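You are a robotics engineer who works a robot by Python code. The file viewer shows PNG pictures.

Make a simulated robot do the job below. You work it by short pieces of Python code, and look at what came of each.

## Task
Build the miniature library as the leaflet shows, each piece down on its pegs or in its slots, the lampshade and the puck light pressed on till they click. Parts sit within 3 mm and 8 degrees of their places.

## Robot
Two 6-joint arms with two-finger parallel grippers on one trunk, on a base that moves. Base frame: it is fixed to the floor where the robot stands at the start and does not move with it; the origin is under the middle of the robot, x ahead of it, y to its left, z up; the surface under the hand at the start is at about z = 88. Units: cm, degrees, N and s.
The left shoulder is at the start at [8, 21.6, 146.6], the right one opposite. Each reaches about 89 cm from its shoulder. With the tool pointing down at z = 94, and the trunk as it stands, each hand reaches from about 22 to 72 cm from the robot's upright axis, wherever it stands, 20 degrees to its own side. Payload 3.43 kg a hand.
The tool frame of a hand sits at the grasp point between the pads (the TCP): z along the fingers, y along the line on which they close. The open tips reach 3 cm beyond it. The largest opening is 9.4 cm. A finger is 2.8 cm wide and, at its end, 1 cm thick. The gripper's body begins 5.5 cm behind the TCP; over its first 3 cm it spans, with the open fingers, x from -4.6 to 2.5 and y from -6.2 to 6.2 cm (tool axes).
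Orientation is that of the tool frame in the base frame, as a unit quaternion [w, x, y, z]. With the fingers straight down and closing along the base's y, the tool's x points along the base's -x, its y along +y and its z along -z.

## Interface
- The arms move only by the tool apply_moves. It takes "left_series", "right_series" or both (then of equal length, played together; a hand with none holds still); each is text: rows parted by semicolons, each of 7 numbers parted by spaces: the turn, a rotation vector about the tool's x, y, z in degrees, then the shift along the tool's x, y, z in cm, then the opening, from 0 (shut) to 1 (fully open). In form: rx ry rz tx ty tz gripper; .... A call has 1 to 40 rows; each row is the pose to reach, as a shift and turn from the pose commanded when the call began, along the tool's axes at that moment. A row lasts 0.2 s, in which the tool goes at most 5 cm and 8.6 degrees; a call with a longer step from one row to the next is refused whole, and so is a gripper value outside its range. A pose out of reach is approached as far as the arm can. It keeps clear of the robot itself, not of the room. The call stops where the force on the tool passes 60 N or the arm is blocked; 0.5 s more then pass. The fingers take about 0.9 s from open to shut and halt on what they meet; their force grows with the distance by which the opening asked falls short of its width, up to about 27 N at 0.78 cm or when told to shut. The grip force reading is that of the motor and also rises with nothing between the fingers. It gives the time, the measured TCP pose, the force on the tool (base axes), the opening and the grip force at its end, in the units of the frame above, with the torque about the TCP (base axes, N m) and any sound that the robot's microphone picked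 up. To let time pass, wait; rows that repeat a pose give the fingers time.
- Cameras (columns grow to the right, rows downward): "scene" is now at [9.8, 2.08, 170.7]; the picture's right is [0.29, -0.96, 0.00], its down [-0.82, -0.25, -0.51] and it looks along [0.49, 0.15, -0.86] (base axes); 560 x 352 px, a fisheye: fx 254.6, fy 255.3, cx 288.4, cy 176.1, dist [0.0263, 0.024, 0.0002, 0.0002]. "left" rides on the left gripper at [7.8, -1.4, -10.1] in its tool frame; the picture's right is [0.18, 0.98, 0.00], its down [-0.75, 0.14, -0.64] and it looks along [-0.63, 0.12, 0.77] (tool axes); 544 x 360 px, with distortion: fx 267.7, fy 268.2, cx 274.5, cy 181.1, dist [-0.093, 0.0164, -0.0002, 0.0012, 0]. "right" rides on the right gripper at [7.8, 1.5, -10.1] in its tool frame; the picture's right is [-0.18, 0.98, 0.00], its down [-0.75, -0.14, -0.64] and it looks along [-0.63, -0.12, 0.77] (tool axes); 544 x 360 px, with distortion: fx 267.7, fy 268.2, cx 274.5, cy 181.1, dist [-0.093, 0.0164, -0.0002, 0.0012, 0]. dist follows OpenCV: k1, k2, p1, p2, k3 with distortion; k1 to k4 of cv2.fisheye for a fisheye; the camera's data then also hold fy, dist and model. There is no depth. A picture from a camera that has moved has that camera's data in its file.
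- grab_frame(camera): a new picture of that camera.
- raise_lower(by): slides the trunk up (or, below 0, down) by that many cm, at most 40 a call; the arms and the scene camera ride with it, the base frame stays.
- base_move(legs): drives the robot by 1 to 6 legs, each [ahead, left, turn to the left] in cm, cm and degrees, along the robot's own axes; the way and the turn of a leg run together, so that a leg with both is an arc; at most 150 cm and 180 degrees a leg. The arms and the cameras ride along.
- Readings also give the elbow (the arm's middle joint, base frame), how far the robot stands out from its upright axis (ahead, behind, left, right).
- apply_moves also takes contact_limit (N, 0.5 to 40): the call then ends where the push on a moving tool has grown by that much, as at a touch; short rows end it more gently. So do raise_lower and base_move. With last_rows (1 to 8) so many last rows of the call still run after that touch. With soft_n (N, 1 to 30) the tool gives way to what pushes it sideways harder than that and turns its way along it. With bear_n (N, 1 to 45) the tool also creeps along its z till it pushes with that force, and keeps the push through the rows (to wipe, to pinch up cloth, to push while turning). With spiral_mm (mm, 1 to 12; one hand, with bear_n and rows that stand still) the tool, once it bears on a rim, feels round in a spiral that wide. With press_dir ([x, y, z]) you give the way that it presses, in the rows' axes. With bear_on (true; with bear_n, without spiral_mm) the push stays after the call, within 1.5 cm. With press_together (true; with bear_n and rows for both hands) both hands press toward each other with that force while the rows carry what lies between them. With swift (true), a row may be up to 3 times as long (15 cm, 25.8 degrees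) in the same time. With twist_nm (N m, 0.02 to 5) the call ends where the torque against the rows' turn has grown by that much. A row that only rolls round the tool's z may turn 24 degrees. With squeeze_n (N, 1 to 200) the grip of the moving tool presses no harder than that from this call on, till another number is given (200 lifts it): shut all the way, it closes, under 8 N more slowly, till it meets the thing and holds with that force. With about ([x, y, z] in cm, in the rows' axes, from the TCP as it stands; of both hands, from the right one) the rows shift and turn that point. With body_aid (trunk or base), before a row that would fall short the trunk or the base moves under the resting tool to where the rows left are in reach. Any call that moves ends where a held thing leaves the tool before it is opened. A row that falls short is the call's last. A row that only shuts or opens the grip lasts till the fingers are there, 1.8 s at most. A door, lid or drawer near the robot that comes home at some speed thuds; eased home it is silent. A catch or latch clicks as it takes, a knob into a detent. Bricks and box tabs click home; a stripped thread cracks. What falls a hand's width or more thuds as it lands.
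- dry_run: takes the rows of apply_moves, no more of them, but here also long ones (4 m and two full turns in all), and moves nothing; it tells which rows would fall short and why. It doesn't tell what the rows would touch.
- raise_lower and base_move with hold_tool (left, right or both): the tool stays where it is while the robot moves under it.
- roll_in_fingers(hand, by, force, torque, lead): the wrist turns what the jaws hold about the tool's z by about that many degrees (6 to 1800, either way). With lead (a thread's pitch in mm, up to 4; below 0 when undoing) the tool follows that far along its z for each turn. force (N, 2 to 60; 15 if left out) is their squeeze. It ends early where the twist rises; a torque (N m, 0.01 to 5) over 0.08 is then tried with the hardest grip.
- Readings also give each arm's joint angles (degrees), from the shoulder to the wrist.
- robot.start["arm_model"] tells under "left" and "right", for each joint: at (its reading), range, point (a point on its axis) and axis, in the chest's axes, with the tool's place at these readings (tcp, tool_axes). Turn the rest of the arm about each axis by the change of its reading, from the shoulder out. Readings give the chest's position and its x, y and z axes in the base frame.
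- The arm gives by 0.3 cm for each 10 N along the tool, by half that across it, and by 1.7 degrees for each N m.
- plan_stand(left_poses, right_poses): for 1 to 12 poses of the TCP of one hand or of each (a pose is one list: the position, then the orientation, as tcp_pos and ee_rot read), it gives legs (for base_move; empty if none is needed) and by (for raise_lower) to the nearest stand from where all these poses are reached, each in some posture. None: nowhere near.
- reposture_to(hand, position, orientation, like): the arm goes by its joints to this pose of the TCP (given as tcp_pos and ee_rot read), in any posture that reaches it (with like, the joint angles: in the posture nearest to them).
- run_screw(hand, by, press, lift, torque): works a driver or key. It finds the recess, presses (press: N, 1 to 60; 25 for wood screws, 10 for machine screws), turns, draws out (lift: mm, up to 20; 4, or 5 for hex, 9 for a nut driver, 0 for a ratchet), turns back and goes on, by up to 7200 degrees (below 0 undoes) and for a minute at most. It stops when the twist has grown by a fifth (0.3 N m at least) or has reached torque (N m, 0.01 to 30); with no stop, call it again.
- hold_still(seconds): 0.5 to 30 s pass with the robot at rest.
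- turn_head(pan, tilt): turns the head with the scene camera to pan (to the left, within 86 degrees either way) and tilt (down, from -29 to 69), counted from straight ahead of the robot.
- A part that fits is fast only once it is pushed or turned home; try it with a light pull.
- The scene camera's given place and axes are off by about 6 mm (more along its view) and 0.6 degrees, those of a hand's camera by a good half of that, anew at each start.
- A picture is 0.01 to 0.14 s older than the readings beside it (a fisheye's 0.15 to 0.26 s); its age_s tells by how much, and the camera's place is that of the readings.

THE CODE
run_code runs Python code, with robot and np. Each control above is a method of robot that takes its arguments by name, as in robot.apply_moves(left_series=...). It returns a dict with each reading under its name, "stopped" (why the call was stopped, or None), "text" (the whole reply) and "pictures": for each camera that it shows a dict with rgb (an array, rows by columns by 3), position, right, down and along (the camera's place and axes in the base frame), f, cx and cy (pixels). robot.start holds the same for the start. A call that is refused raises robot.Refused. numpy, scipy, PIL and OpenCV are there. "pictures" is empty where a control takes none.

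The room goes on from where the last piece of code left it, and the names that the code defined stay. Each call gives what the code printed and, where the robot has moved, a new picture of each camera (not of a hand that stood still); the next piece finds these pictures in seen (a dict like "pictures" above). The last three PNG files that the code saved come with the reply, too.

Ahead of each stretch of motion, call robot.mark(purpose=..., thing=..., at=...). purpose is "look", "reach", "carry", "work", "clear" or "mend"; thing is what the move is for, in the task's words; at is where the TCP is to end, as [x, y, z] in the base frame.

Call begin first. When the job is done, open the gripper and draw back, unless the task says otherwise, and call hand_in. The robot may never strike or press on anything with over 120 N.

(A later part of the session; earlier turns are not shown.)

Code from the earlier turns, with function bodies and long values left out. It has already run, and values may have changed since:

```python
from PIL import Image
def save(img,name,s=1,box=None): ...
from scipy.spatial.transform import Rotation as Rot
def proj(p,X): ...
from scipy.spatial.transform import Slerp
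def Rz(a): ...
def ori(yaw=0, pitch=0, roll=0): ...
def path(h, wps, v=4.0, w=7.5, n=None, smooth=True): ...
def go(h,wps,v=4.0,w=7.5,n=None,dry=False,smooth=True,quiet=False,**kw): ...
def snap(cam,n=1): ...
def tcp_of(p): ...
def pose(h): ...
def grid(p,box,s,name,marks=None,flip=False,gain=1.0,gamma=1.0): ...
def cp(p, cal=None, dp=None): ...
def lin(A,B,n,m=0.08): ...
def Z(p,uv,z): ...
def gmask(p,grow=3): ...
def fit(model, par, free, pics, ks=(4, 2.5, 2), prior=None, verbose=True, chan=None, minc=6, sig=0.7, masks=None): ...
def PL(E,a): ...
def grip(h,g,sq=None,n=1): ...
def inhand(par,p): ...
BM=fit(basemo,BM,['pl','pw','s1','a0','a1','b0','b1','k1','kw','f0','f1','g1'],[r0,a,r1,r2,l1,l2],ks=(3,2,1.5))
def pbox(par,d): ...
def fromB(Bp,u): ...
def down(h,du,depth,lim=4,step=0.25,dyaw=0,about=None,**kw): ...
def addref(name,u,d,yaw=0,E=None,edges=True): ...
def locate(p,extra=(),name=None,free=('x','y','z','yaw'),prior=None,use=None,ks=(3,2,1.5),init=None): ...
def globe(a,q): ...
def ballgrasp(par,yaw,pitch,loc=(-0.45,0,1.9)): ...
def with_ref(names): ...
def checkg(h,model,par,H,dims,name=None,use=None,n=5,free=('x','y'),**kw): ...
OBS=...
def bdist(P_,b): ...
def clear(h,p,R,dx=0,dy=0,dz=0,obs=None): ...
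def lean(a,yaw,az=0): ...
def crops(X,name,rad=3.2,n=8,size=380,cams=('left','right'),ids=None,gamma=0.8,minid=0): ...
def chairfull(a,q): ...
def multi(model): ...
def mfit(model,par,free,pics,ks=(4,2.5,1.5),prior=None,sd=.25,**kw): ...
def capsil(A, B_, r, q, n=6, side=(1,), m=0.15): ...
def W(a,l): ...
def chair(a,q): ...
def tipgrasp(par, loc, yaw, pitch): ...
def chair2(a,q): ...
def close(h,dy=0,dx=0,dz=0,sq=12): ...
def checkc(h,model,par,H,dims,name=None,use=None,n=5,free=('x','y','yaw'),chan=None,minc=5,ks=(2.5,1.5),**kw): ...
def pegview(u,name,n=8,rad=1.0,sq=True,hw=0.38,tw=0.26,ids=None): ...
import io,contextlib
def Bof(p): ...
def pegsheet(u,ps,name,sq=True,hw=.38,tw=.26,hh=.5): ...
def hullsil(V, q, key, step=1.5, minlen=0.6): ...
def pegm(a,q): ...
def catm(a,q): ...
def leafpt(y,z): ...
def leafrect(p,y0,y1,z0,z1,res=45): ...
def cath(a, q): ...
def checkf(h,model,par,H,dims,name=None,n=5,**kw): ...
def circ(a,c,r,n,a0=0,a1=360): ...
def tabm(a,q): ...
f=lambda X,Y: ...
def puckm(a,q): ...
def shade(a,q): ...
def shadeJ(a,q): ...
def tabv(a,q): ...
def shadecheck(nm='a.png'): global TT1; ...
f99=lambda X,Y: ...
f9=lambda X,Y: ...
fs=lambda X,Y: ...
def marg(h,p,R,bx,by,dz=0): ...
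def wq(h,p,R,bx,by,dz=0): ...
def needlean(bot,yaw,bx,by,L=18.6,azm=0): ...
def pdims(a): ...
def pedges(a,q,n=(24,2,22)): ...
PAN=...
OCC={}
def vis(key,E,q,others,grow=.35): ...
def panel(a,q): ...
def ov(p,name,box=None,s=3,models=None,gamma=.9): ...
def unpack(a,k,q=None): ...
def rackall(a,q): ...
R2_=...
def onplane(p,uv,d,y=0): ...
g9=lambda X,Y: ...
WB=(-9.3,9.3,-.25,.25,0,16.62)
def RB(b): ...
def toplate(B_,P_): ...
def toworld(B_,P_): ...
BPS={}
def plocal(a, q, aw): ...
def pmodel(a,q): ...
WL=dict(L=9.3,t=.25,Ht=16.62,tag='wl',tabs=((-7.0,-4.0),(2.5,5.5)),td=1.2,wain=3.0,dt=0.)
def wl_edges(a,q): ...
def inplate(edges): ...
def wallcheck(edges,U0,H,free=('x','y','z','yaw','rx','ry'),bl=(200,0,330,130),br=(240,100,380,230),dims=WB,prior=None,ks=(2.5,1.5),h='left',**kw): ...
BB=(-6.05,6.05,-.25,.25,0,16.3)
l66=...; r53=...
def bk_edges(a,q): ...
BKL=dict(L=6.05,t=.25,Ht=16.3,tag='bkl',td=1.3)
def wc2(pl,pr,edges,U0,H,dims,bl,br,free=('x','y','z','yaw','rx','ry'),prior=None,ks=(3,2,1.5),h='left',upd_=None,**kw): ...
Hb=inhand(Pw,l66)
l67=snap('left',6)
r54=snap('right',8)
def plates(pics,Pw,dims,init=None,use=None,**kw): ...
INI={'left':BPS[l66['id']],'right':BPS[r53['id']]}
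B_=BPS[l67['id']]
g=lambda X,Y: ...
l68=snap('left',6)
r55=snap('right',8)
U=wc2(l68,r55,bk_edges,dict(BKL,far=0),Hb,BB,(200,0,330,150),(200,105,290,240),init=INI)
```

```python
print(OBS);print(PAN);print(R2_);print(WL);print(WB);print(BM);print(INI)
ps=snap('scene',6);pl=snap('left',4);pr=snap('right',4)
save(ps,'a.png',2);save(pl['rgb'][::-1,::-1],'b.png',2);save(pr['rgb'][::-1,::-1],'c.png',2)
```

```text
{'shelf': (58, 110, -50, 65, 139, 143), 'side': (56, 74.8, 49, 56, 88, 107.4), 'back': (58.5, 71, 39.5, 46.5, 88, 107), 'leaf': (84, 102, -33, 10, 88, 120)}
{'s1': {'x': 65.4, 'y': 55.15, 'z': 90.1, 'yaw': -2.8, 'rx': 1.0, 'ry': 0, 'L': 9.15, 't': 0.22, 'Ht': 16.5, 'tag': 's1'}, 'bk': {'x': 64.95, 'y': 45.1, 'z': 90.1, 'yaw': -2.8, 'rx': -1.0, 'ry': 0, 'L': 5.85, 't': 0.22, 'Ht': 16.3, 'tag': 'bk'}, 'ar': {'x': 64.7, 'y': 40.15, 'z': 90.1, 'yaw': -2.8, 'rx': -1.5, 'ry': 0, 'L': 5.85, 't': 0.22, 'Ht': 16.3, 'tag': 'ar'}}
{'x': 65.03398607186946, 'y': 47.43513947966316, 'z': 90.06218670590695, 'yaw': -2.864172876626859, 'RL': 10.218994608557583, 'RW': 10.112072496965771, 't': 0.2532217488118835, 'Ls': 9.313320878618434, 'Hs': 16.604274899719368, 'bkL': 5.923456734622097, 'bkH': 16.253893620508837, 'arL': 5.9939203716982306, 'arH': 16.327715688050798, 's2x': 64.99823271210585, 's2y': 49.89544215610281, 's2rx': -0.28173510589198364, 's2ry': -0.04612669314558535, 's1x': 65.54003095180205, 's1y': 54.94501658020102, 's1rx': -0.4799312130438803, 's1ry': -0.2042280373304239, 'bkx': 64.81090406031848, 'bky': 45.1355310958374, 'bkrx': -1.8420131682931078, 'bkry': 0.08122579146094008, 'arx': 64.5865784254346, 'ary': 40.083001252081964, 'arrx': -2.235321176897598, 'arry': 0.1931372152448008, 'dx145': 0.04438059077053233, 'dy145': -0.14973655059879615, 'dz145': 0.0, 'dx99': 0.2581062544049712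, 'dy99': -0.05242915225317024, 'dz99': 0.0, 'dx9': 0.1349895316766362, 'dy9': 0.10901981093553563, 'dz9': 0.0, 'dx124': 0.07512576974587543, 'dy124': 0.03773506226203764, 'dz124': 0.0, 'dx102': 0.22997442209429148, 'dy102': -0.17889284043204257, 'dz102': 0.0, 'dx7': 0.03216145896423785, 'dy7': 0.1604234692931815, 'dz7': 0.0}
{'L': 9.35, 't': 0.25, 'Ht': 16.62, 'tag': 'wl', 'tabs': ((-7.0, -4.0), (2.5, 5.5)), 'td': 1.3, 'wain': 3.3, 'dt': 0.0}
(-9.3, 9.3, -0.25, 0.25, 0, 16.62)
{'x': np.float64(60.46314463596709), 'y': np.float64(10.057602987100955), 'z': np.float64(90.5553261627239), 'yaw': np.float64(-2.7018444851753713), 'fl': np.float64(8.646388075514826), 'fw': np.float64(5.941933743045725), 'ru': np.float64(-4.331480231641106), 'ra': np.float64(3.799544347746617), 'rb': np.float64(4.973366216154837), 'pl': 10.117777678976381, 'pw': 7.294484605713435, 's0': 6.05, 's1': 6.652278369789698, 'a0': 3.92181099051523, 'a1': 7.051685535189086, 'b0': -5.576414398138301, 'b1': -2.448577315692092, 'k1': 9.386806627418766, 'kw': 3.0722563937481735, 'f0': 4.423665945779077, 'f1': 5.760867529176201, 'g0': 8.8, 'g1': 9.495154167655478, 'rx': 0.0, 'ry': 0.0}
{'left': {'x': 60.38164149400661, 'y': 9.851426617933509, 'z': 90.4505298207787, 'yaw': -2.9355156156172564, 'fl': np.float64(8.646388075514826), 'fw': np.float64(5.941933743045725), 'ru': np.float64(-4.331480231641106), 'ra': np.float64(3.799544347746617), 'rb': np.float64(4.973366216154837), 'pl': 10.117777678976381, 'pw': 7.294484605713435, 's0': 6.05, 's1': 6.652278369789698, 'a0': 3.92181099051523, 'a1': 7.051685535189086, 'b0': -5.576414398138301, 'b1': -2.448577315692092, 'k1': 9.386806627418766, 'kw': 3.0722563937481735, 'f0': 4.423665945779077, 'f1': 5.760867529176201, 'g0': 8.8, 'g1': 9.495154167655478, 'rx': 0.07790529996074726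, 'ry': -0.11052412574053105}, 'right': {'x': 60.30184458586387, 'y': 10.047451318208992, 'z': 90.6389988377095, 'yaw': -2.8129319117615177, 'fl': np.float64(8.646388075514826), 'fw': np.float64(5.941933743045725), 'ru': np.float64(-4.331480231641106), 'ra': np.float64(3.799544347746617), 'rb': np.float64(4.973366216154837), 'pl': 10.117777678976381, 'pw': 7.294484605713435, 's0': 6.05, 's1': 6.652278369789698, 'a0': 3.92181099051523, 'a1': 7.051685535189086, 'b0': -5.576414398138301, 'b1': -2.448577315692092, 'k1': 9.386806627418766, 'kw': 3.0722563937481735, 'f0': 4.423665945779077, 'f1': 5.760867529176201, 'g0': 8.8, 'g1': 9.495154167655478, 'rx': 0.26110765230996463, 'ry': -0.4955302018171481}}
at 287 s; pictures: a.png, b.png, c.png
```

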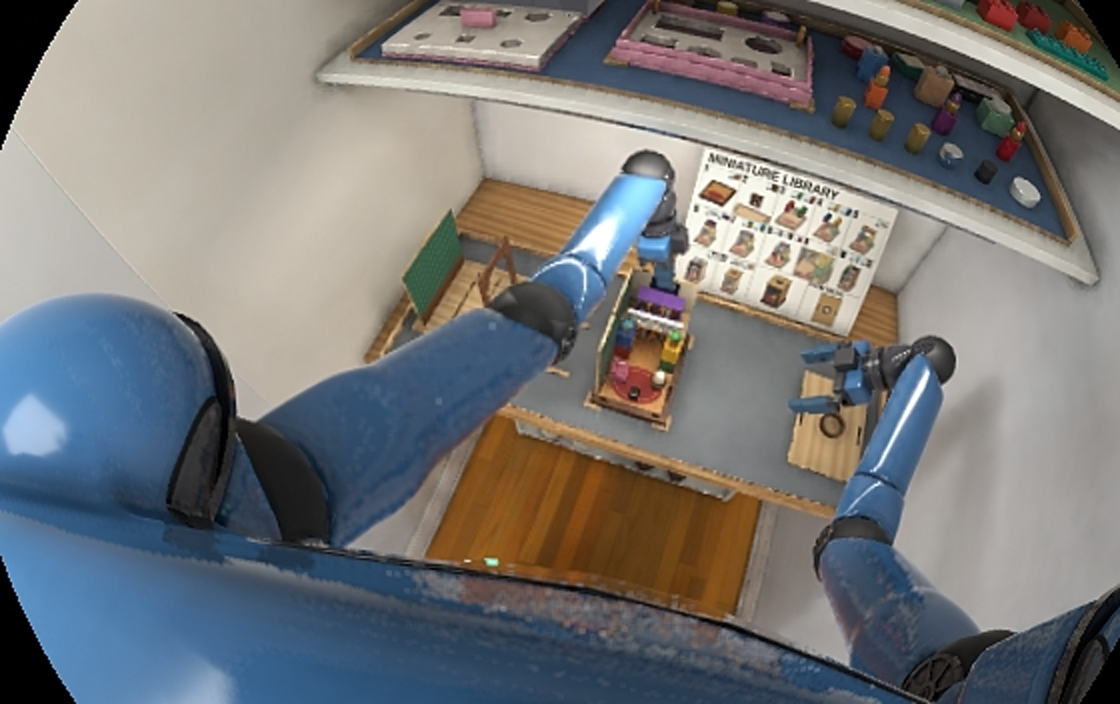

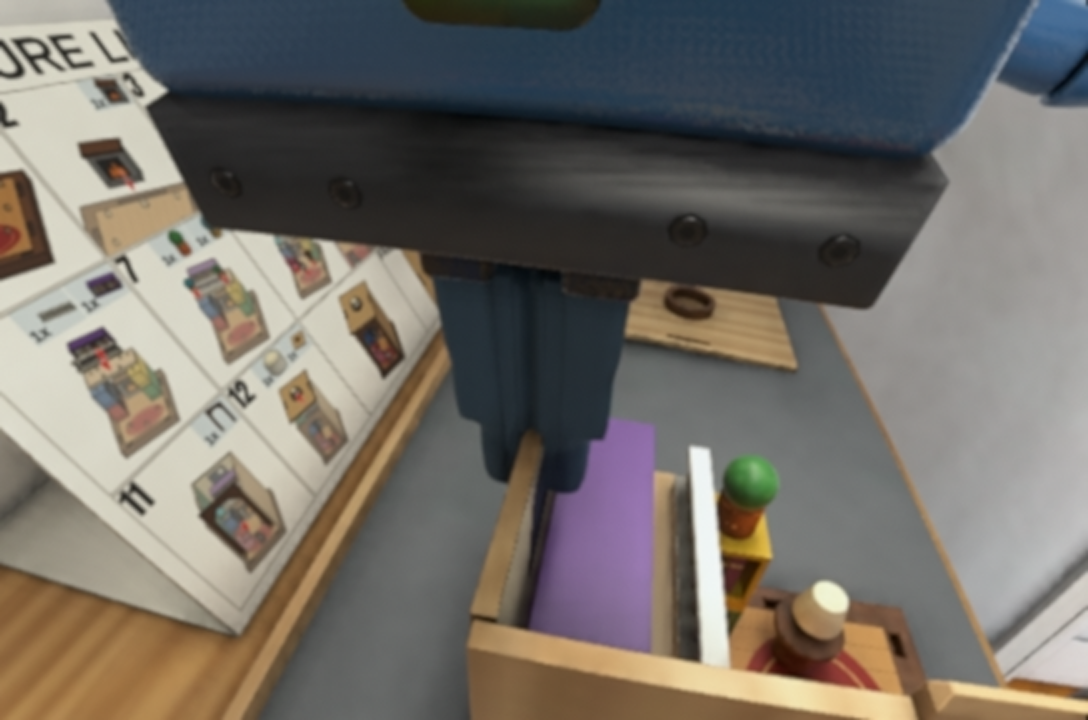

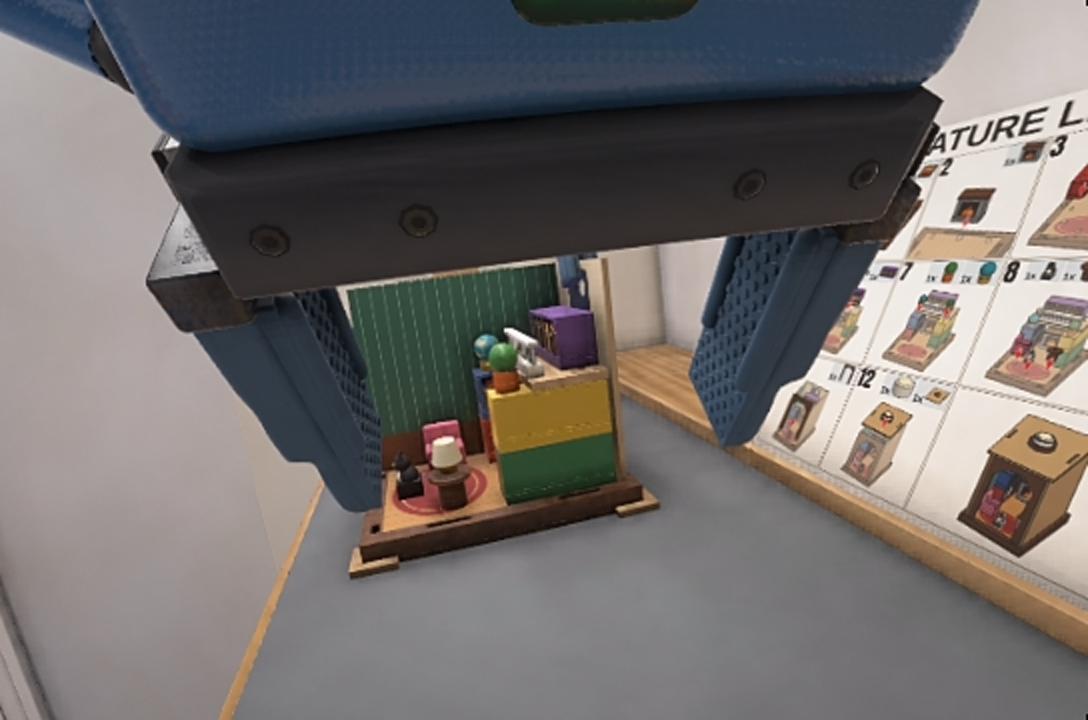

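```python
S1=unpack(R2_,'s1');print(S1)
p,R=pose('left')
tabc=W(dict(S1),(-0.25,0,S1['Ht']+0.9));print(tabc)
for x in (-0.25,-1.0):
  for z in (0,3):
    P=W(S1,(x,0,S1['Ht']+0.9))+[0,0,1.2+z];clear('left',P,ori(177.1,0))
clear('left',p-R[:,2]*3,R)
clear('left',p+[0,0,3.3],R)
for P,y,pi in (((68,18,111.6),-50,10),((66,28,111.6),10,5),((65,38,111.6),70,2),((64.5,48,111.6),130,0)):
    clear('left',P,ori(y,pi))
```

```text
{'x': np.float64(65.54003095180205), 'y': np.float64(54.94501658020102), 'z': np.float64(90.06218670590695), 'yaw': -2.864172876626859, 'rx': -0.4799312130438803, 'ry': -0.2042280373304239, 'L': 9.313320878618434, 't': 0.2532217488118835, 'Ht': 16.604274899719368, 'tag': 's1'}
[ 65.24  55.11 107.56]
left [ 65.2  55.1 108.8] err 0.00 [ 26.  51.   0.  43.   0. -94. 151.] {'shelf': 9.3, 'side': 14.9, 'back': 17.5, 'leaf': 48.9}
left [ 65.2  55.1 111.8] err 0.00 [ 26.  51.   0.  48.   0. -99. 151.] {'shelf': 6.7, 'side': 17.9, 'back': 20.2, 'leaf': 49.1}
left [ 64.5  55.1 108.8] err 0.00 [ 26.  49.   0.  46.   0. -96. 151.] {'shelf': 9.6, 'side': 14.9, 'back': 17.5, 'leaf': 49.2}
left [ 64.5  55.1 111.8] err 0.00 [  26.   49.    0.   51.    0. -101.  151.] {'shelf': 6.7, 'side': 17.9, 'back': 20.2, 'leaf': 49.5}
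left [ 69.8  10.9 111. ] err 0.00 [-11.  50.   0.  48.  15. -96. -80.] {'shelf': 8.2, 'side': 37.5, 'back': 30.3, 'leaf': 15.2}
left [ 69.8  10.1 111.5] err 0.00 [-11.  50.   0.  48.  15. -96. -79.] {'shelf': 7.8, 'side': 38.0, 'back': 31.2, 'leaf': 15.2}
left [ 68.   18.  111.6] err 0.00 [  -7.   39.    0.   70.    7. -102.  -41.] {'shelf': 7.2, 'side': 34.0, 'back': 26.6, 'leaf': 20.7}
left [ 66.   28.  111.6] err 0.00 [   0.   36.    0.   76.   -1. -107.   10.] {'shelf': 7.0, 'side': 27.6, 'back': 21.5, 'leaf': 26.6}
left [ 65.   38.  111.6] err 0.00 [  10.   38.    0.   72.   -2. -109.   60.] {'shelf': 6.9, 'side': 21.1, 'back': 18.2, 'leaf': 33.9}
left [ 64.5  48.  111.6] err 0.00 [  20.   43.    0.   63.    0. -106.  110.] {'shelf': 6.9, 'side': 17.7, 'back': 18.2, 'leaf': 43.0}
at 287 s; pictures: none, as the robot has not moved
```

```python
p,R=pose('left')
robot.mark(purpose='clear',thing='back wall',at=list(p+[0,0,3.4]))
grip('left',0.2)
Ph=W(S1,(-0.25,0,S1['Ht']+0.9))+[0,0,3.9]
print(Ph)
wps=[(p+[0,0.1,1.5],R,0.2),(p+[0,0.3,3.4],R,0.22),((68,18,111.6),ori(-50,10),0.26),((66,28,111.6),ori(10,5)),((65,38,111.6),ori(70,2)),((64.8,48,111.6),ori(130,0)),(Ph,ori(177.1,0),0.3)]
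rows=path('left',wps,3.0,8.2);print(len(rows))
r=go('left',wps,v=3.0,w=8.2,dry=True)
```

```text
left p [ 69.64   9.98 108.04] yaw/roll/pitch [-92.54  -0.16  15.27] F [0.1, -0.1, -0.5] T [0.01, 0.02, -0.02] w 1.91 gf 0.1
  t 288.4 stopped: None ["left joints allow a turn about the tool's z of: [90.0, -250.0]"]
[ 65.24  55.11 111.46]
36
36 every row is in reach
at 288 s; pictures: scene, left
```

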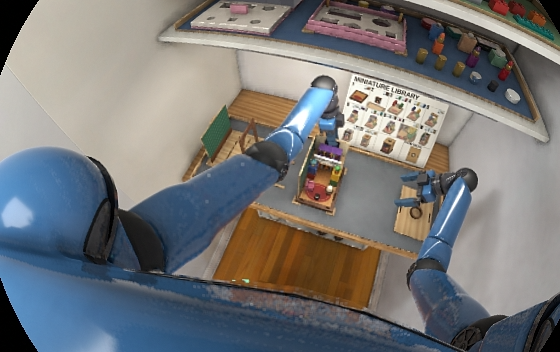

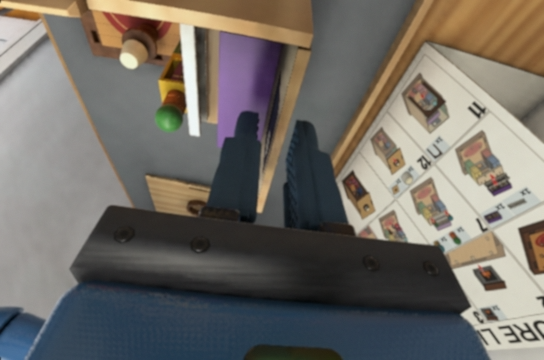

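```python
addref('bwall',(9.1,0,0),(-6.05,6.05,-.25,.25,0,16.3),yaw=-90,edges=False)
del PAN['bk'];OCC.clear()
robot.mark(purpose='reach',thing='right side wall',at=list(Ph))
r=go('left',wps,v=3.0,w=8.2)
pl=snap('left',6);ps=snap('scene',6);pr=snap('right',6);print(pl['id'],ps['id'],pr['id'])
save(ps,'b.png',4,(150,80,400,240));save(pl['rgb'][::-1,::-1],'a.png',2);save(pr['rgb'][::-1,::-1],'c.png',5,(160,110,350,300))
```

```text
left p [ 65.02  55.15 111.55] yaw/roll/pitch [176.98  -0.04   0.32] F [-0.3, 0.3, 0.0] T [-0.03, 0.02, 0.02] w 2.81 gf 0.2
  t 295.8 stopped: None ["left joints allow a turn about the tool's z of: [320.0, -20.0]"]
175 176 177
at 296 s; pictures: scene, left, b.png, a.png, c.png
```

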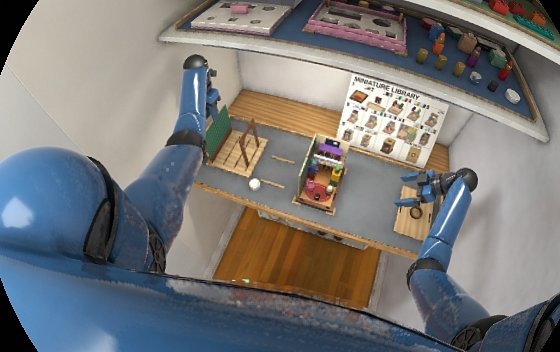

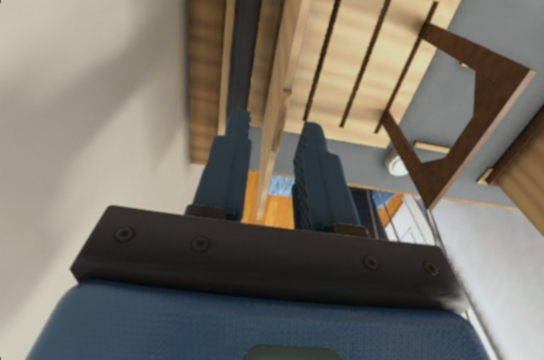

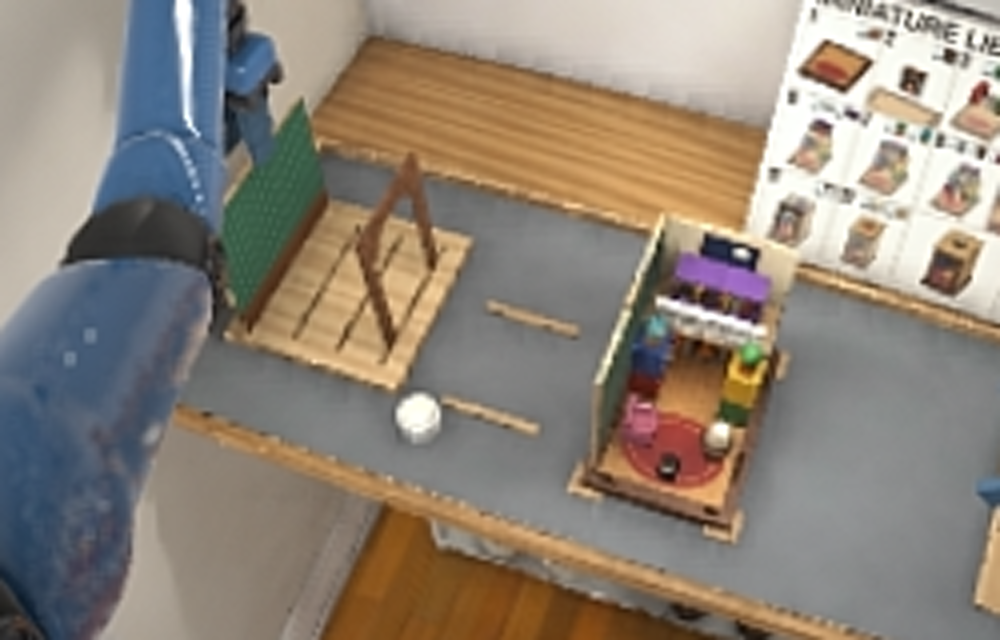

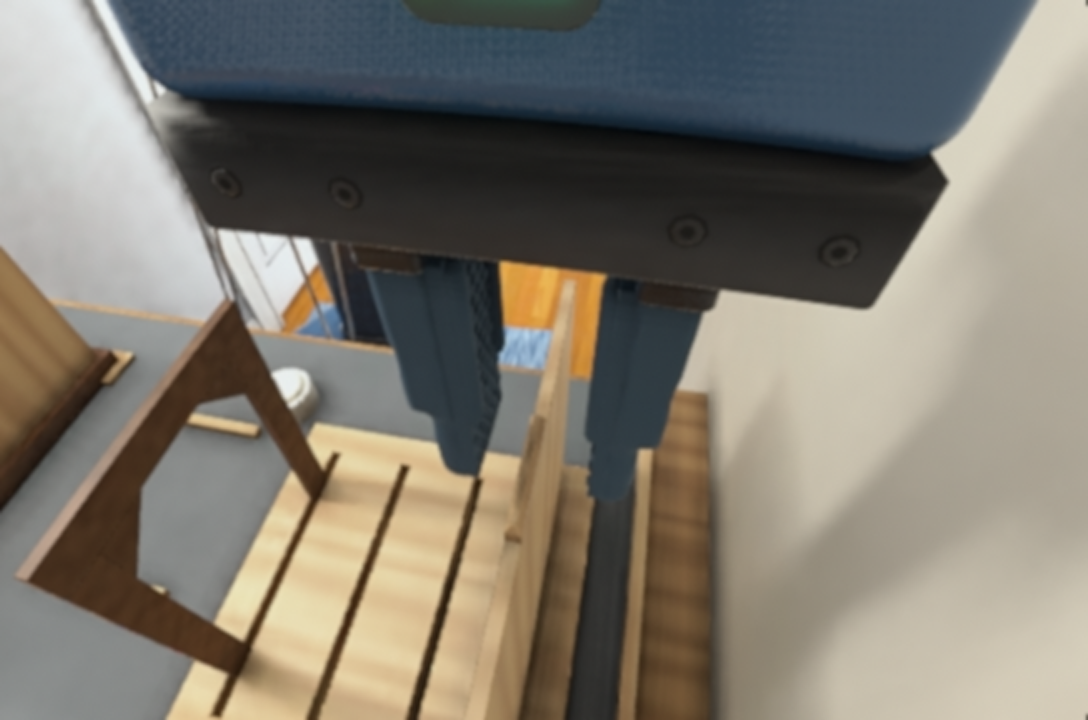

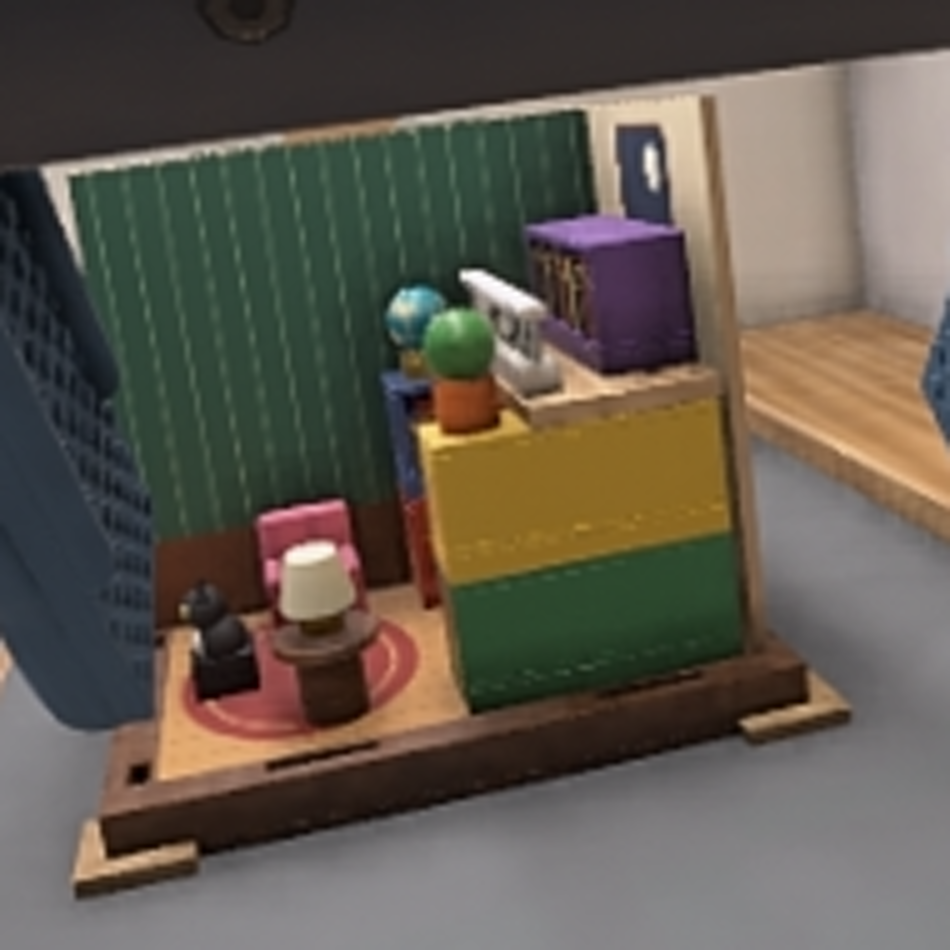

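```python
def s1top(a,q):
    L,t,H=a['L'],a['t'],a['Ht']
    E=[lin((2.2,s*t,H),(7.0,s*t,H),14,0) for s in(-1,1)]+[lin((-8.8,-t,H),(-3.5,-t,H),14,0),lin((-L,t,H-.6),(-L,t,H-8),10,0),lin((-3,t,0),(6,t,0),12,0)]
    return PL(np.vstack(E),a)
def tabm(a,q):
    t,H=a['t'],a['Ht'];c=a.get('tc',-0.25)
    return PL(np.vstack([lin((c-1.5,s*t,H),(c+1.5,s*t,H),2,0) for s in(-1,1)]+[lin((c-1.3,s*.1,H+.9),(c+1.3,s*.1,H+.9),5,0) for s in(-1,1)]+[lin((-a['L'],s*t,H),(-a['L'],s*t,H-.01),1,0) for s in(-1,1)]),a)
im0=ov(pl,None,(230,0,330,230),4,[(s1top,S1),(tabm,S1)])
A=fit(s1top,dict(S1),['y','yaw','rx','x'],[pl],ks=(3,2,1.2),masks=[gmask(pl,1)],prior={'x':.3,'y':.3,'yaw':.5,'rx':1.0},minc=3)
im1=ov(pl,None,(230,0,330,230),4,[(s1top,A),(tabm,A)])
im2=grid(pl,(230,0,330,230),4,None,flip=True)
Image.fromarray(np.hstack([im0,im1,im2])).save('a.png')
print(W(A,(-0.25,0,A['Ht']+.9)),pose('left')[0])
```

```text
y=54.63(0.04) yaw=-2.58(0.12) rx=-1.55(0.09) x=67.98(0.77) | rms [(31, 0.27)]
[ 67.69  55.12 107.56] [ 65.02  55.15 111.55]
at 296 s; pictures: a.png
```

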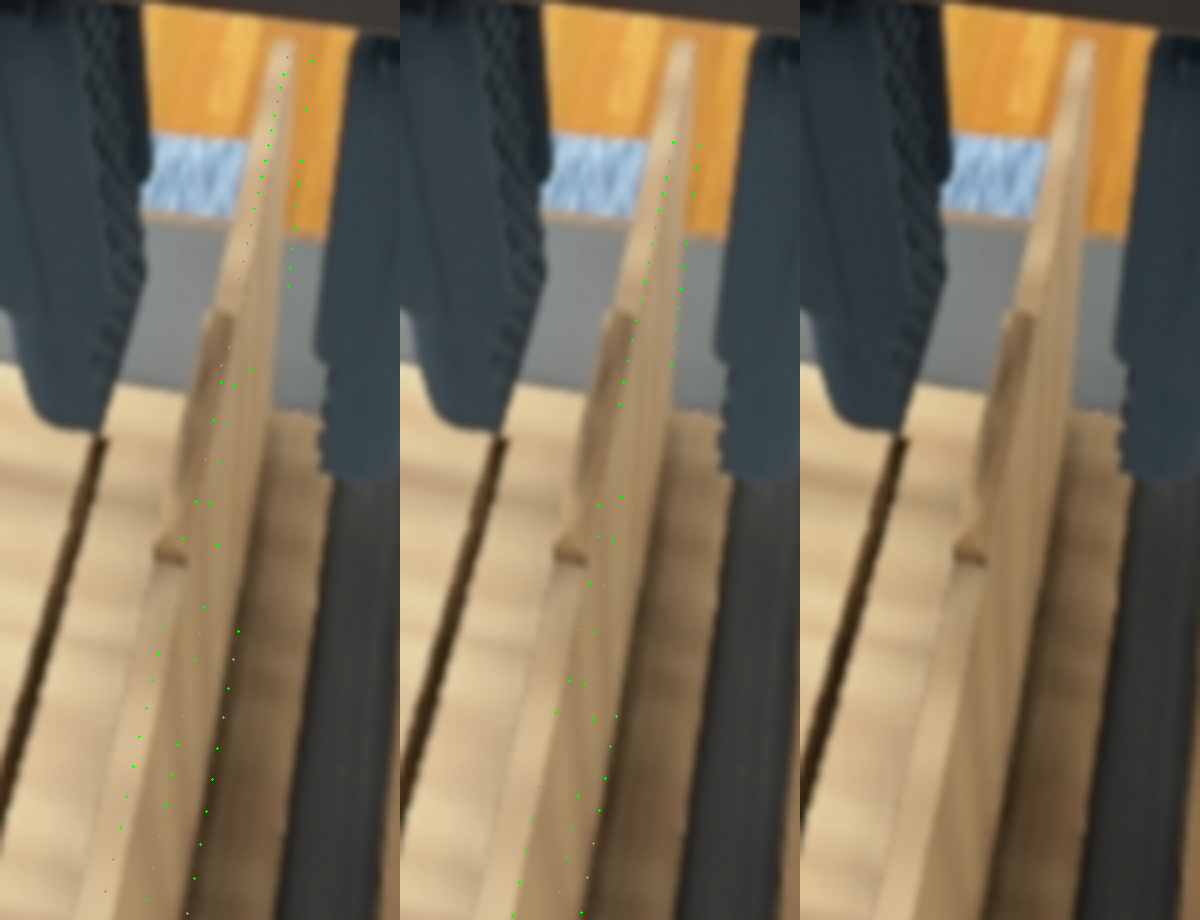

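```python
def fl(X,Y,box=(230,0,330,230),s=4): return (box[2]-X/s-.5,box[3]-Y/s-.5)
for nm,X,Y,z in (('tabfar l',155,560,106.67),('tabfar r',187,563,106.67),('near l',272,42,106.67),('near r',295,44,106.67),('far l',85,918,106.67),('far r',122,918,106.67),('tabnear l',210,312,107.3),('tabnear r',235,315,107.3),('tabtopfar',172,537,107.56),('foot',238,560,90.1),('foot',190,900,90.1)):
    print(nm,Z(pl,fl(X,Y),z) if False else None, end=' ')
    try: print(onplane(cp(pl),[fl(X,Y)],z))
    except Exception as e: print(e)
```

```text
tabfar l None 'float' object is not subscriptable
tabfar r None 'float' object is not subscriptable
near l None 'float' object is not subscriptable
near r None 'float' object is not subscriptable
far l None 'float' object is not subscriptable
far r None 'float' object is not subscriptable
tabnear l None 'float' object is not subscriptable
tabnear r None 'float' object is not subscriptable
tabtopfar None 'float' object is not subscriptable
foot None 'float' object is not subscriptable
foot None 'float' object is not subscriptable
at 296 s; pictures: none, as the robot has not moved
```

```python
for nm,X,Y,z in (('tabfar l',155,560,106.67),('tabfar r',187,563,106.67),('near l',272,42,106.67),('near r',295,44,106.67),('far l',85,918,106.67),('far r',122,918,106.67),('tabnear l',210,312,107.3),('tabnear r',235,315,107.3),('tabtopfar',172,537,107.56),('foot',238,560,90.1),('foot',190,900,90.1)):
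    print(nm,Z(pl,fl(X,Y),z))
print(tcp_of(pl))
# finger positions in the same picture
t,R=tcp_of(pl);w=pl['w']
pts=np.array([t+R@[x,s*w/2,3] for s in(-1,1) for x in(-1,0,1)])
uv=proj(cp(pl),pts);grid(pl,(220,80,340,180),7,'a.png',uv,True)
```

```text
tabfar l [ 67.1   54.41 106.67]
tabfar r [ 67.08  54.88 106.67]
near l [ 55.78  54.93 106.67]
near r [ 55.77  55.42 106.67]
far l [ 71.67  54.34 106.67]
far r [ 71.61  54.79 106.67]
tabnear l [ 63.15  54.66 107.3 ]
tabnear r [ 63.15  55.07 107.3 ]
tabtopfar [ 67.09  54.69 107.56]
foot [60.43 55.06 90.1 ]
foot [69.59 54.98 90.1 ]
(array([ 65.02,  55.15, 111.55]), array([[ 1.  , -0.05, -0.01],
       [-0.05, -1.  ,  0.  ],
       [-0.01, -0.  , -1.  ]]))
at 296 s; pictures: a.png
```

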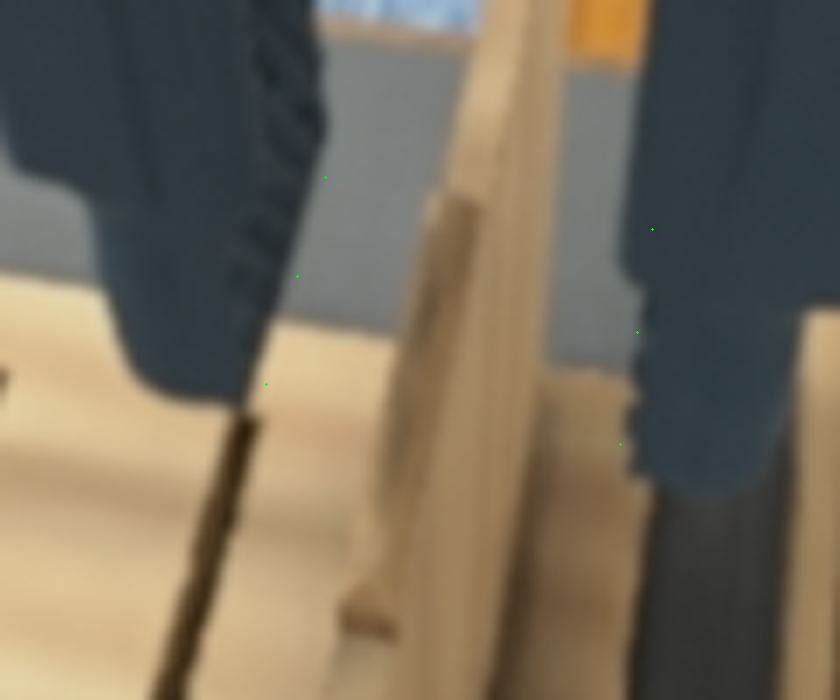

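```python
robot.mark(purpose='reach',thing='right side wall',at=[65.1,54.78,108.55])
r=go('left',[((65.1,54.8,110.3),ori(177.4,0),0.24),((65.1,54.8,108.55),ori(177.4,0),0.18)],v=1.3,contact_limit=6)
pl=snap('left',6);print(pl['id'])
t,R=tcp_of(pl);w=pl['w']
pts=np.array([t+R@[x,s*w/2,3] for s in(-1,1) for x in(-1,0,1)])
S1b=dict(S1,x=65.1,y=54.78,yaw=-2.4,rx=0,ry=0,Ht=16.62,L=9.33)
im0=ov(pl,None,(230,0,330,230),4,[(s1top,S1b),(tabm,S1b)]);im2=grid(pl,(230,0,330,230),4,None,flip=True)
Image.fromarray(np.hstack([im0,im2])).save('a.png')
```

```text
left p [ 65.22  54.69 108.51] yaw/roll/pitch [177.56   0.11  -0.32] F [0.3, -0.1, 0.4] T [0.02, -0.01, -0.01] w 2.1 gf 0.0
  t 297.9 stopped: None ["left joints allow a turn about the tool's z of: [320.0, -20.0]"]
178
at 298 s; pictures: scene, left, a.png
```

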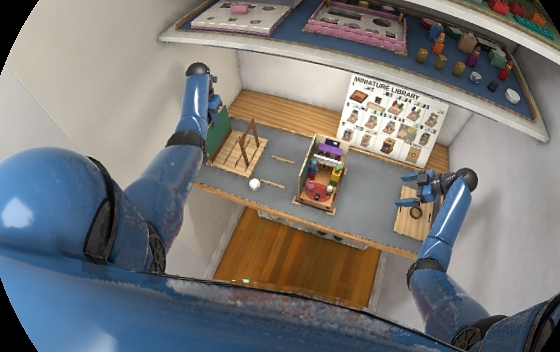

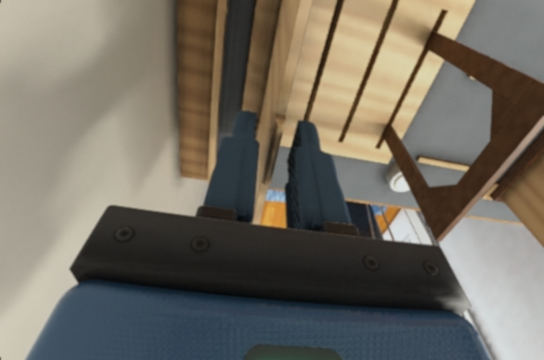

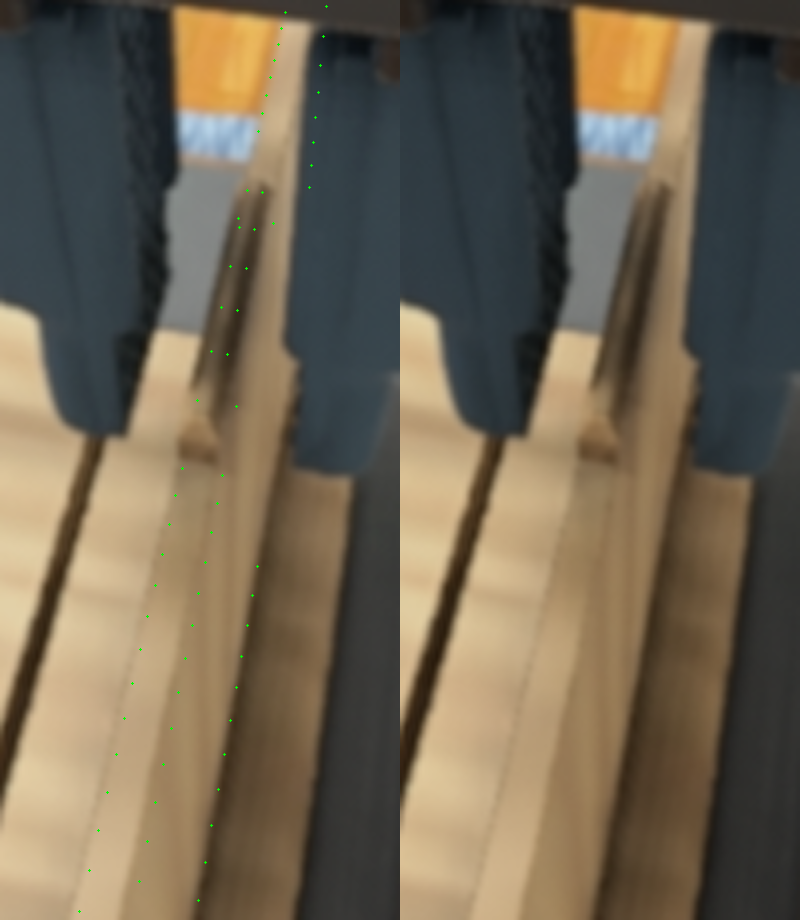

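```python
r=close('left',0,0,0,sq=200)
p0,R0_=pose('left');pg=snap('left',6)
robot.mark(purpose='carry',thing='right side wall',at=list(p0+[0,0,2.6]))
r=go('left',[(p0+[0,0,2.6],R0_)],v=1.0,contact_limit=12)
pl=snap('left',6);ps=snap('scene',6);print(pg['id'],pl['id'],ps['id'])
a=grid(pg,(200,0,340,230),3,None,flip=True);b=grid(pl,(200,0,340,230),3,None,flip=True)
Image.fromarray(np.hstack([a,b])).save('a.png');save(ps,'b.png',6,(170,80,300,210))
```

```text
left p [ 65.19  54.67 108.53] yaw/roll/pitch [177.53   0.08  -0.29] F [-0.1, 0.0, 0.6] T [0.0, 0.0, -0.04] w 0.48 gf 26.8
  t 298.9 stopped: None ["left joints allow a turn about the tool's z of: [320.0, -20.0]"]
left p [ 65.16  54.66 111.08] yaw/roll/pitch [177.51   0.04  -0.25] F [0.0, 0.0, -1.3] T [0.01, -0.01, -0.01] w 0.48 gf 26.8
  t 300.4 stopped: None ["left joints allow a turn about the tool's z of: [320.0, -20.0]"]
179 180 181
at 300 s; pictures: scene, left, a.png, b.png
```

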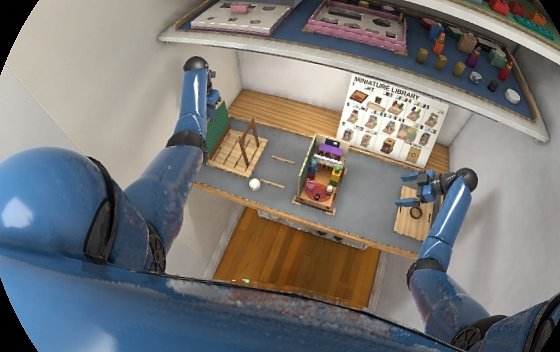

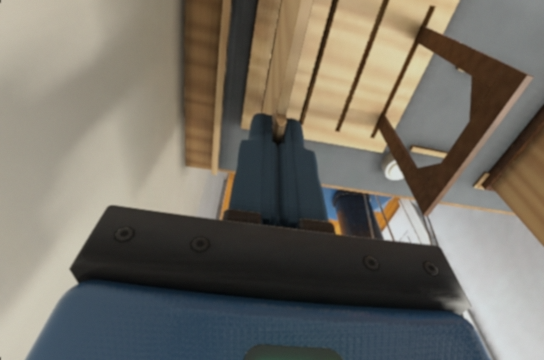

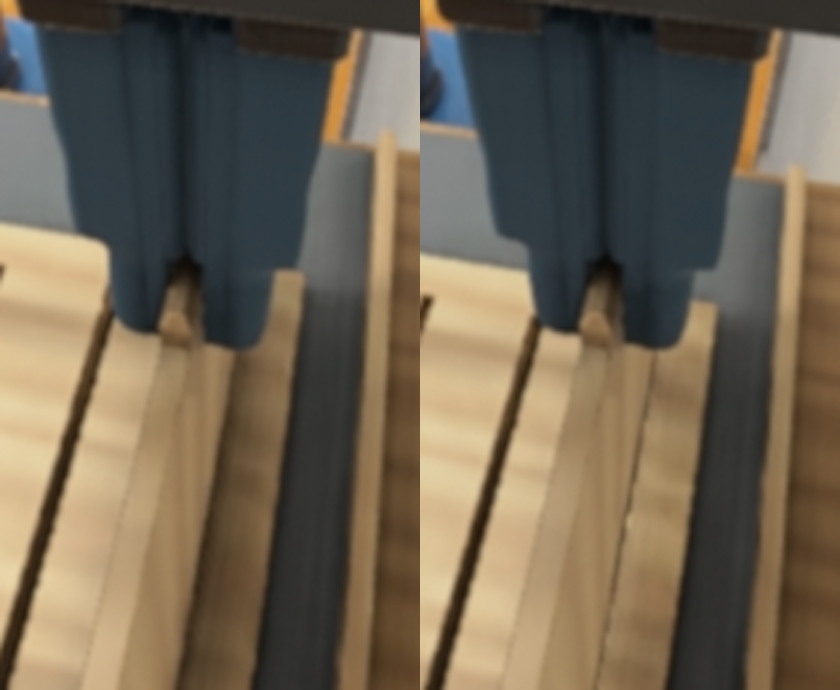

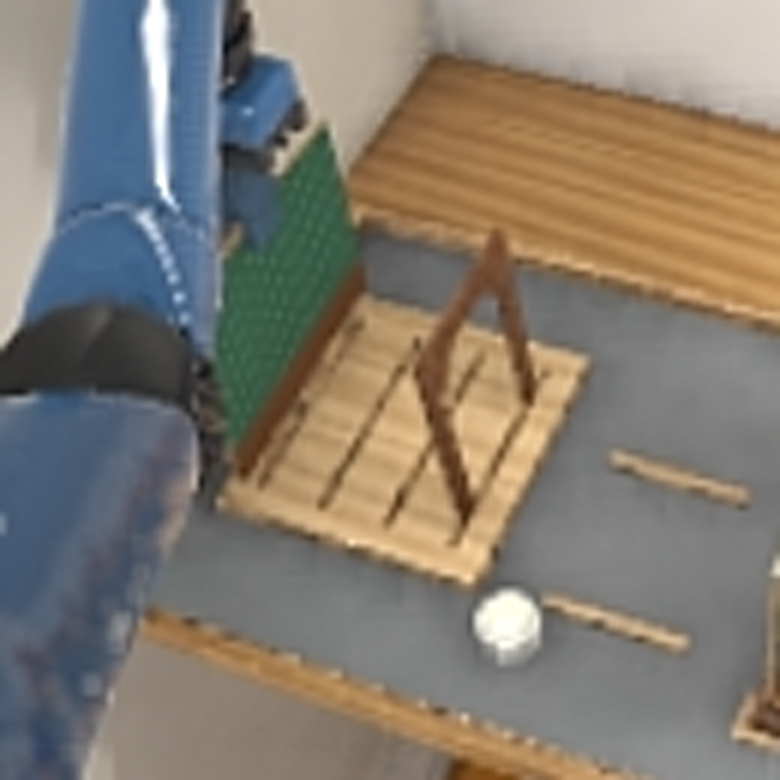

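```python
S1g=dict(S1b,x=65.1,y=54.67,yaw=-2.47,z=90.06)
HS=inhand(S1g,pg);print(HS[0]);HS=(np.array([HS[0][0],0,HS[0][2]]),ori(180,-0.29).T);print(HS)
def wallpts(L=9.35,H=16.62):
    P=[(x,0,z) for x in np.linspace(-L,L,25) for z in np.linspace(0,H,12)]+[(x,0,-1.3) for x in(-7,-5.5,-4,2.5,4,5.5)]
    return np.array(P)
def obox(c,yaw,d): return (np.array(c,float),yaw,d)
Bc=[BM['x'],BM['y'],BM['z']]
OB2={'arch':obox((64.6,40.2,90),-2.8,(-6.1,6.1,-.7,.7,0,16.5)),'puck':obox((52.34,34.72,88.7),0,(-2.1,2.1,-2.1,2.1,0,2.4)),
'rack':obox((65,47.4,88.7),-2.8,(-10.3,10.3,-10.2,10.2,0,1.4)),'plate':obox(Bc,-2.7,(-10.2,10.2,-7.3,7.3,-2,0)),'lwall':obox(Bc,-2.7,(-9.4,9.4,6.1,6.6,0,17.5)),
'stack':obox(Bc,-2.7,(0.2,9.4,-6.05,6.05,0,16.3)),'furn':obox(Bc,-2.7,(-7.6,-1.5,-5.4,5.2,0,5)),'room':obox((60,62,0),0,(-50,50,0,5,0,200)),'rhand':obox((57.9,-19,104.85),-8,(-6.3,6.3,-8,2.2,-4,14))}
def odist(P,o): 
    Q=(P-o[0])@Rz(o[1]);return bdist(Q,o[2]).min()
def sweep(h,wps,H,pts,obs,v=4,w=7.5,show=True):
    rows=path(h,wps,v,w);out={}
    p0,R0=pose(h);prev=(p0,R0)
    for i,(p,R,g) in enumerate(rows):
        for f in(.5,1):
            pp=prev[0]*(1-f)+p*f;RR=Slerp([0,1],Rot.from_matrix([prev[1],R]))(f).as_matrix()
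            X=pp+(pts@H[1].T+H[0])@RR.T
            for k,o in obs.items():
                d=odist(X,o)
                if d<out.get(k,(99,))[0]: out[k]=(round(float(d),1),i)
        prev=(p,R)
    print(len(rows),out);return rows
def wp(B,yaw,a=0,az=0,H=None):
    H=H or HS;R=lean(a,yaw,az);return (np.array(B,float)-R@H[0],R)
for B,yaw in (((60,53.5,93),165),((56,51.5,93.2),145),((52.3,47.5,93.3),118),((52.5,40,93.4),98),((54,30,93.4),90),((52,22,93),88),((49,14,92.5),87),((49,4,92.5),87),((51,-3,92.5),65),((54,-4.5,92.6),45),((58,-1.5,92.7),12),((60.1,3,92.7),-2.7)):
    az=np.degrees(np.arctan2(B[1]-27.6,B[0]-9.3))
    print(B,round(az),needlean(B,yaw,1.27,6.04,18.47,az),needlean(B,yaw,1.27,6.04,18.47,0))
```

```text
[-0.18 -0.02 18.47]
(array([-0.18,  0.  , 18.47]), array([[ 1.  , -0.  ,  0.01],
       [-0.  , -1.  ,  0.  ],
       [ 0.01, -0.  , -1.  ]]))
(60, 53.5, 93) 27 (0, [60.0, 53.5, 111.5]) (0, [60.0, 53.5, 111.5])
(56, 51.5, 93.2) 27 (6, [54.3, 50.6, 111.6]) (6, [54.1, 51.5, 111.6])
(52.3, 47.5, 93.3) 25 (12, [48.8, 45.9, 111.4]) (14, [47.8, 47.5, 111.2])
(52.5, 40, 93.4) 16 (14, [48.2, 38.8, 111.3]) (14, [48.0, 40.0, 111.3])
(54, 30, 93.4) 3 (14, [49.5, 29.8, 111.3]) (14, [49.5, 30.0, 111.3])
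(52, 22, 93) -7 (14, [47.6, 22.6, 110.9]) (14, [47.5, 22.0, 110.9])
(49, 14, 92.5) -19 (14, [44.8, 15.4, 110.4]) (14, [44.5, 14.0, 110.4])
(49, 4, 92.5) -31 (12, [45.7, 6.0, 110.6]) (12, [45.2, 4.0, 110.6])
(51, -3, 92.5) -36 (4, [50.0, -2.2, 110.9]) (6, [49.1, -3.0, 110.9])
(54, -4.5, 92.6) -36 (0, [54.0, -4.5, 111.1]) (0, [54.0, -4.5, 111.1])
(58, -1.5, 92.7) -31 (0, [58.0, -1.5, 111.2]) (0, [58.0, -1.5, 111.2])
(60.1, 3, 92.7) -26 (0, [60.1, 3.0, 111.2]) (0, [60.1, 3.0, 111.2])
at 300 s; pictures: none, as the robot has not moved
```

```python
Bh=fromB(BM,(0,-7.1,2.15))
wps=[wp((60.5,53.7,93.0),167,1,27),wp((56,51.6,93.3),145,7,27),wp((51.8,47.6,93.5),118,14,25),wp((50.2,40,93.7),98,18,12),wp((49.2,30,93.7),89,20,0),wp((48.6,16,93.0),87,16,-5),wp((48.6,4,92.8),86,13,-10),wp((50,-3.8,92.8),68,7,-25),wp((54,-4.8,92.8),45,1,-30),wp((58,-2,92.8),16),wp((59.9,1.2,92.75),0),wp(Bh,-2.7)]
rows=sweep('left',wps,HS,wallpts(),OB2,v=3.6,w=7.5)
r=go('left',wps,v=3.6,w=7.5,dry=True)
for p,R in wps: clear('left',p,R,obs={'shelf':OBS['shelf']})
```

```text
34 {'arch': (0.2, 7), 'puck': (1.2, 10), 'rack': (1.3, 0), 'plate': (0.8, 33), 'lwall': (2.0, 19), 'stack': (1.0, 33), 'furn': (0.0, 23), 'room': (5.0, 4), 'rhand': (6.7, 26)}
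34 every row is in reach
left [ 60.4  53.5 111.5] err 0.00 [  27.   39.    0.   70.   -0. -108.  140.] {'shelf': 7.0}
left [ 54.1  50.5 111.6] err 0.00 [  27.   25.    0.   95.   -0. -113.  118.] {'shelf': 9.3}
left [ 47.8  45.6 111.4] err 0.00 [  25.   10.    0.  116.   -0. -112.   93.] {'shelf': 16.5}
left [ 44.6  38.6 111.3] err 0.00 [  18.   -1.    0.  128.    2. -109.   81.] {'shelf': 21.2}
left [ 42.9  29.8 111.1] err 0.00 [   5.   -7.    0.  134.    2. -107.   85.] {'shelf': 23.8}
left [ 43.5  16.3 110.8] err 0.00 [ -21.   -1.    0.  128.   -5. -111.  106.] {'shelf': 21.8}
left [ 44.5   4.5 110.8] err 0.00 [ -36.   10.    0.  115.   -6. -113.  119.] {'shelf': 19.8}
left [ 47.9  -3.  111.1] err 0.00 [ -39.   23.    0.   97.   -2. -113.  106.] {'shelf': 14.5}
left [ 53.6  -4.8 111.3] err 0.00 [ -36.   35.    0.   77.   -0. -111.   81.] {'shelf': 8.6}
left [ 57.8  -2.1 111.3] err 0.00 [ -31.   39.    0.   70.    0. -109.   47.] {'shelf': 7.2}
left [ 59.7   1.2 111.2] err 0.00 [ -28.   39.    0.   69.    0. -109.   28.] {'shelf': 7.3}
left [ 59.9   3.  111.2] err 0.00 [ -26.   38.    0.   71.    0. -110.   23.] {'shelf': 7.3}
at 300 s; pictures: scene
```

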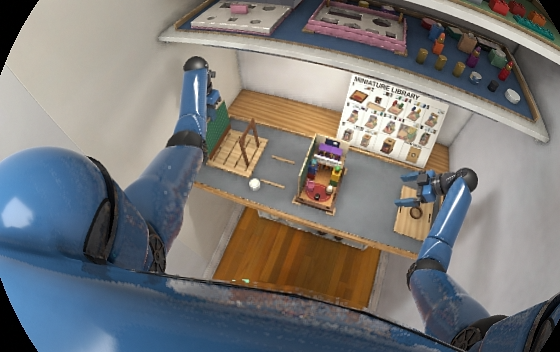

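```python
wps=[wp((60,54.2,93.0),169,1,27),wp((54.5,52.5,93.3),150,7,27),wp((50.3,48.8,93.5),122,14,25),wp((49.3,41,93.7),99,18,12),wp((48.8,30,93.7),89,20,0),wp((48.4,16,93.0),87,16,-5),wp((48.2,3,92.9),86,13,-10),wp((48.8,-5.5,92.9),73,8,-25),wp((53,-7.2,92.9),48,1.5,-30),wp((57.7,-3.6,92.9),19),wp((59.8,0.6,92.85),1),wp(Bh,-2.7)]
rows=sweep('left',wps,HS,wallpts(),OB2,v=3.6,w=7.5)
r=go('left',wps,v=3.6,w=7.5,dry=True)
```

```text
35 {'arch': (1.9, 7), 'puck': (1.3, 11), 'rack': (1.3, 0), 'plate': (0.8, 34), 'lwall': (2.4, 19), 'stack': (1.0, 34), 'furn': (1.7, 34), 'room': (4.7, 5), 'rhand': (5.6, 27)}
35 every row is in reach
at 300 s; pictures: scene
```

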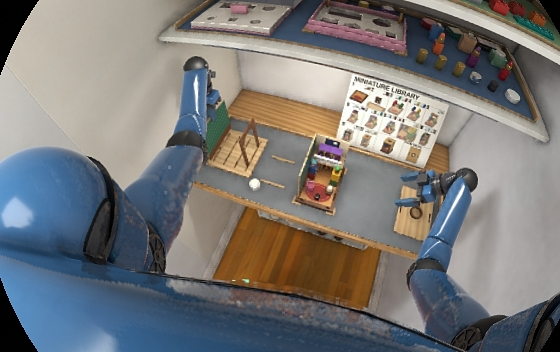

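```python
robot.mark(purpose='carry',thing='right side wall',at=list(wps[-1][0]))
r=go('left',wps,v=3.6,w=7.5)
pl=snap('left',6);pr=snap('right',8);ps=snap('scene',4);print(pl['id'],pr['id'])
save(pl['rgb'][::-1,::-1],'a.png',2);save(pr['rgb'][::-1,::-1],'b.png',5,(160,110,350,300))
```

```text
left p [ 59.94   2.97 111.21] yaw/roll/pitch [-2.48 -0.08  0.22] F [-1.4, 0.5, -0.8] T [-0.01, -0.01, -0.02] w 0.48 gf 26.9
  t 308.0 stopped: None ["left joints allow a turn about the tool's z of: [190.0, -150.0]"]
182 183
at 308 s; pictures: scene, left, a.png, b.png
```

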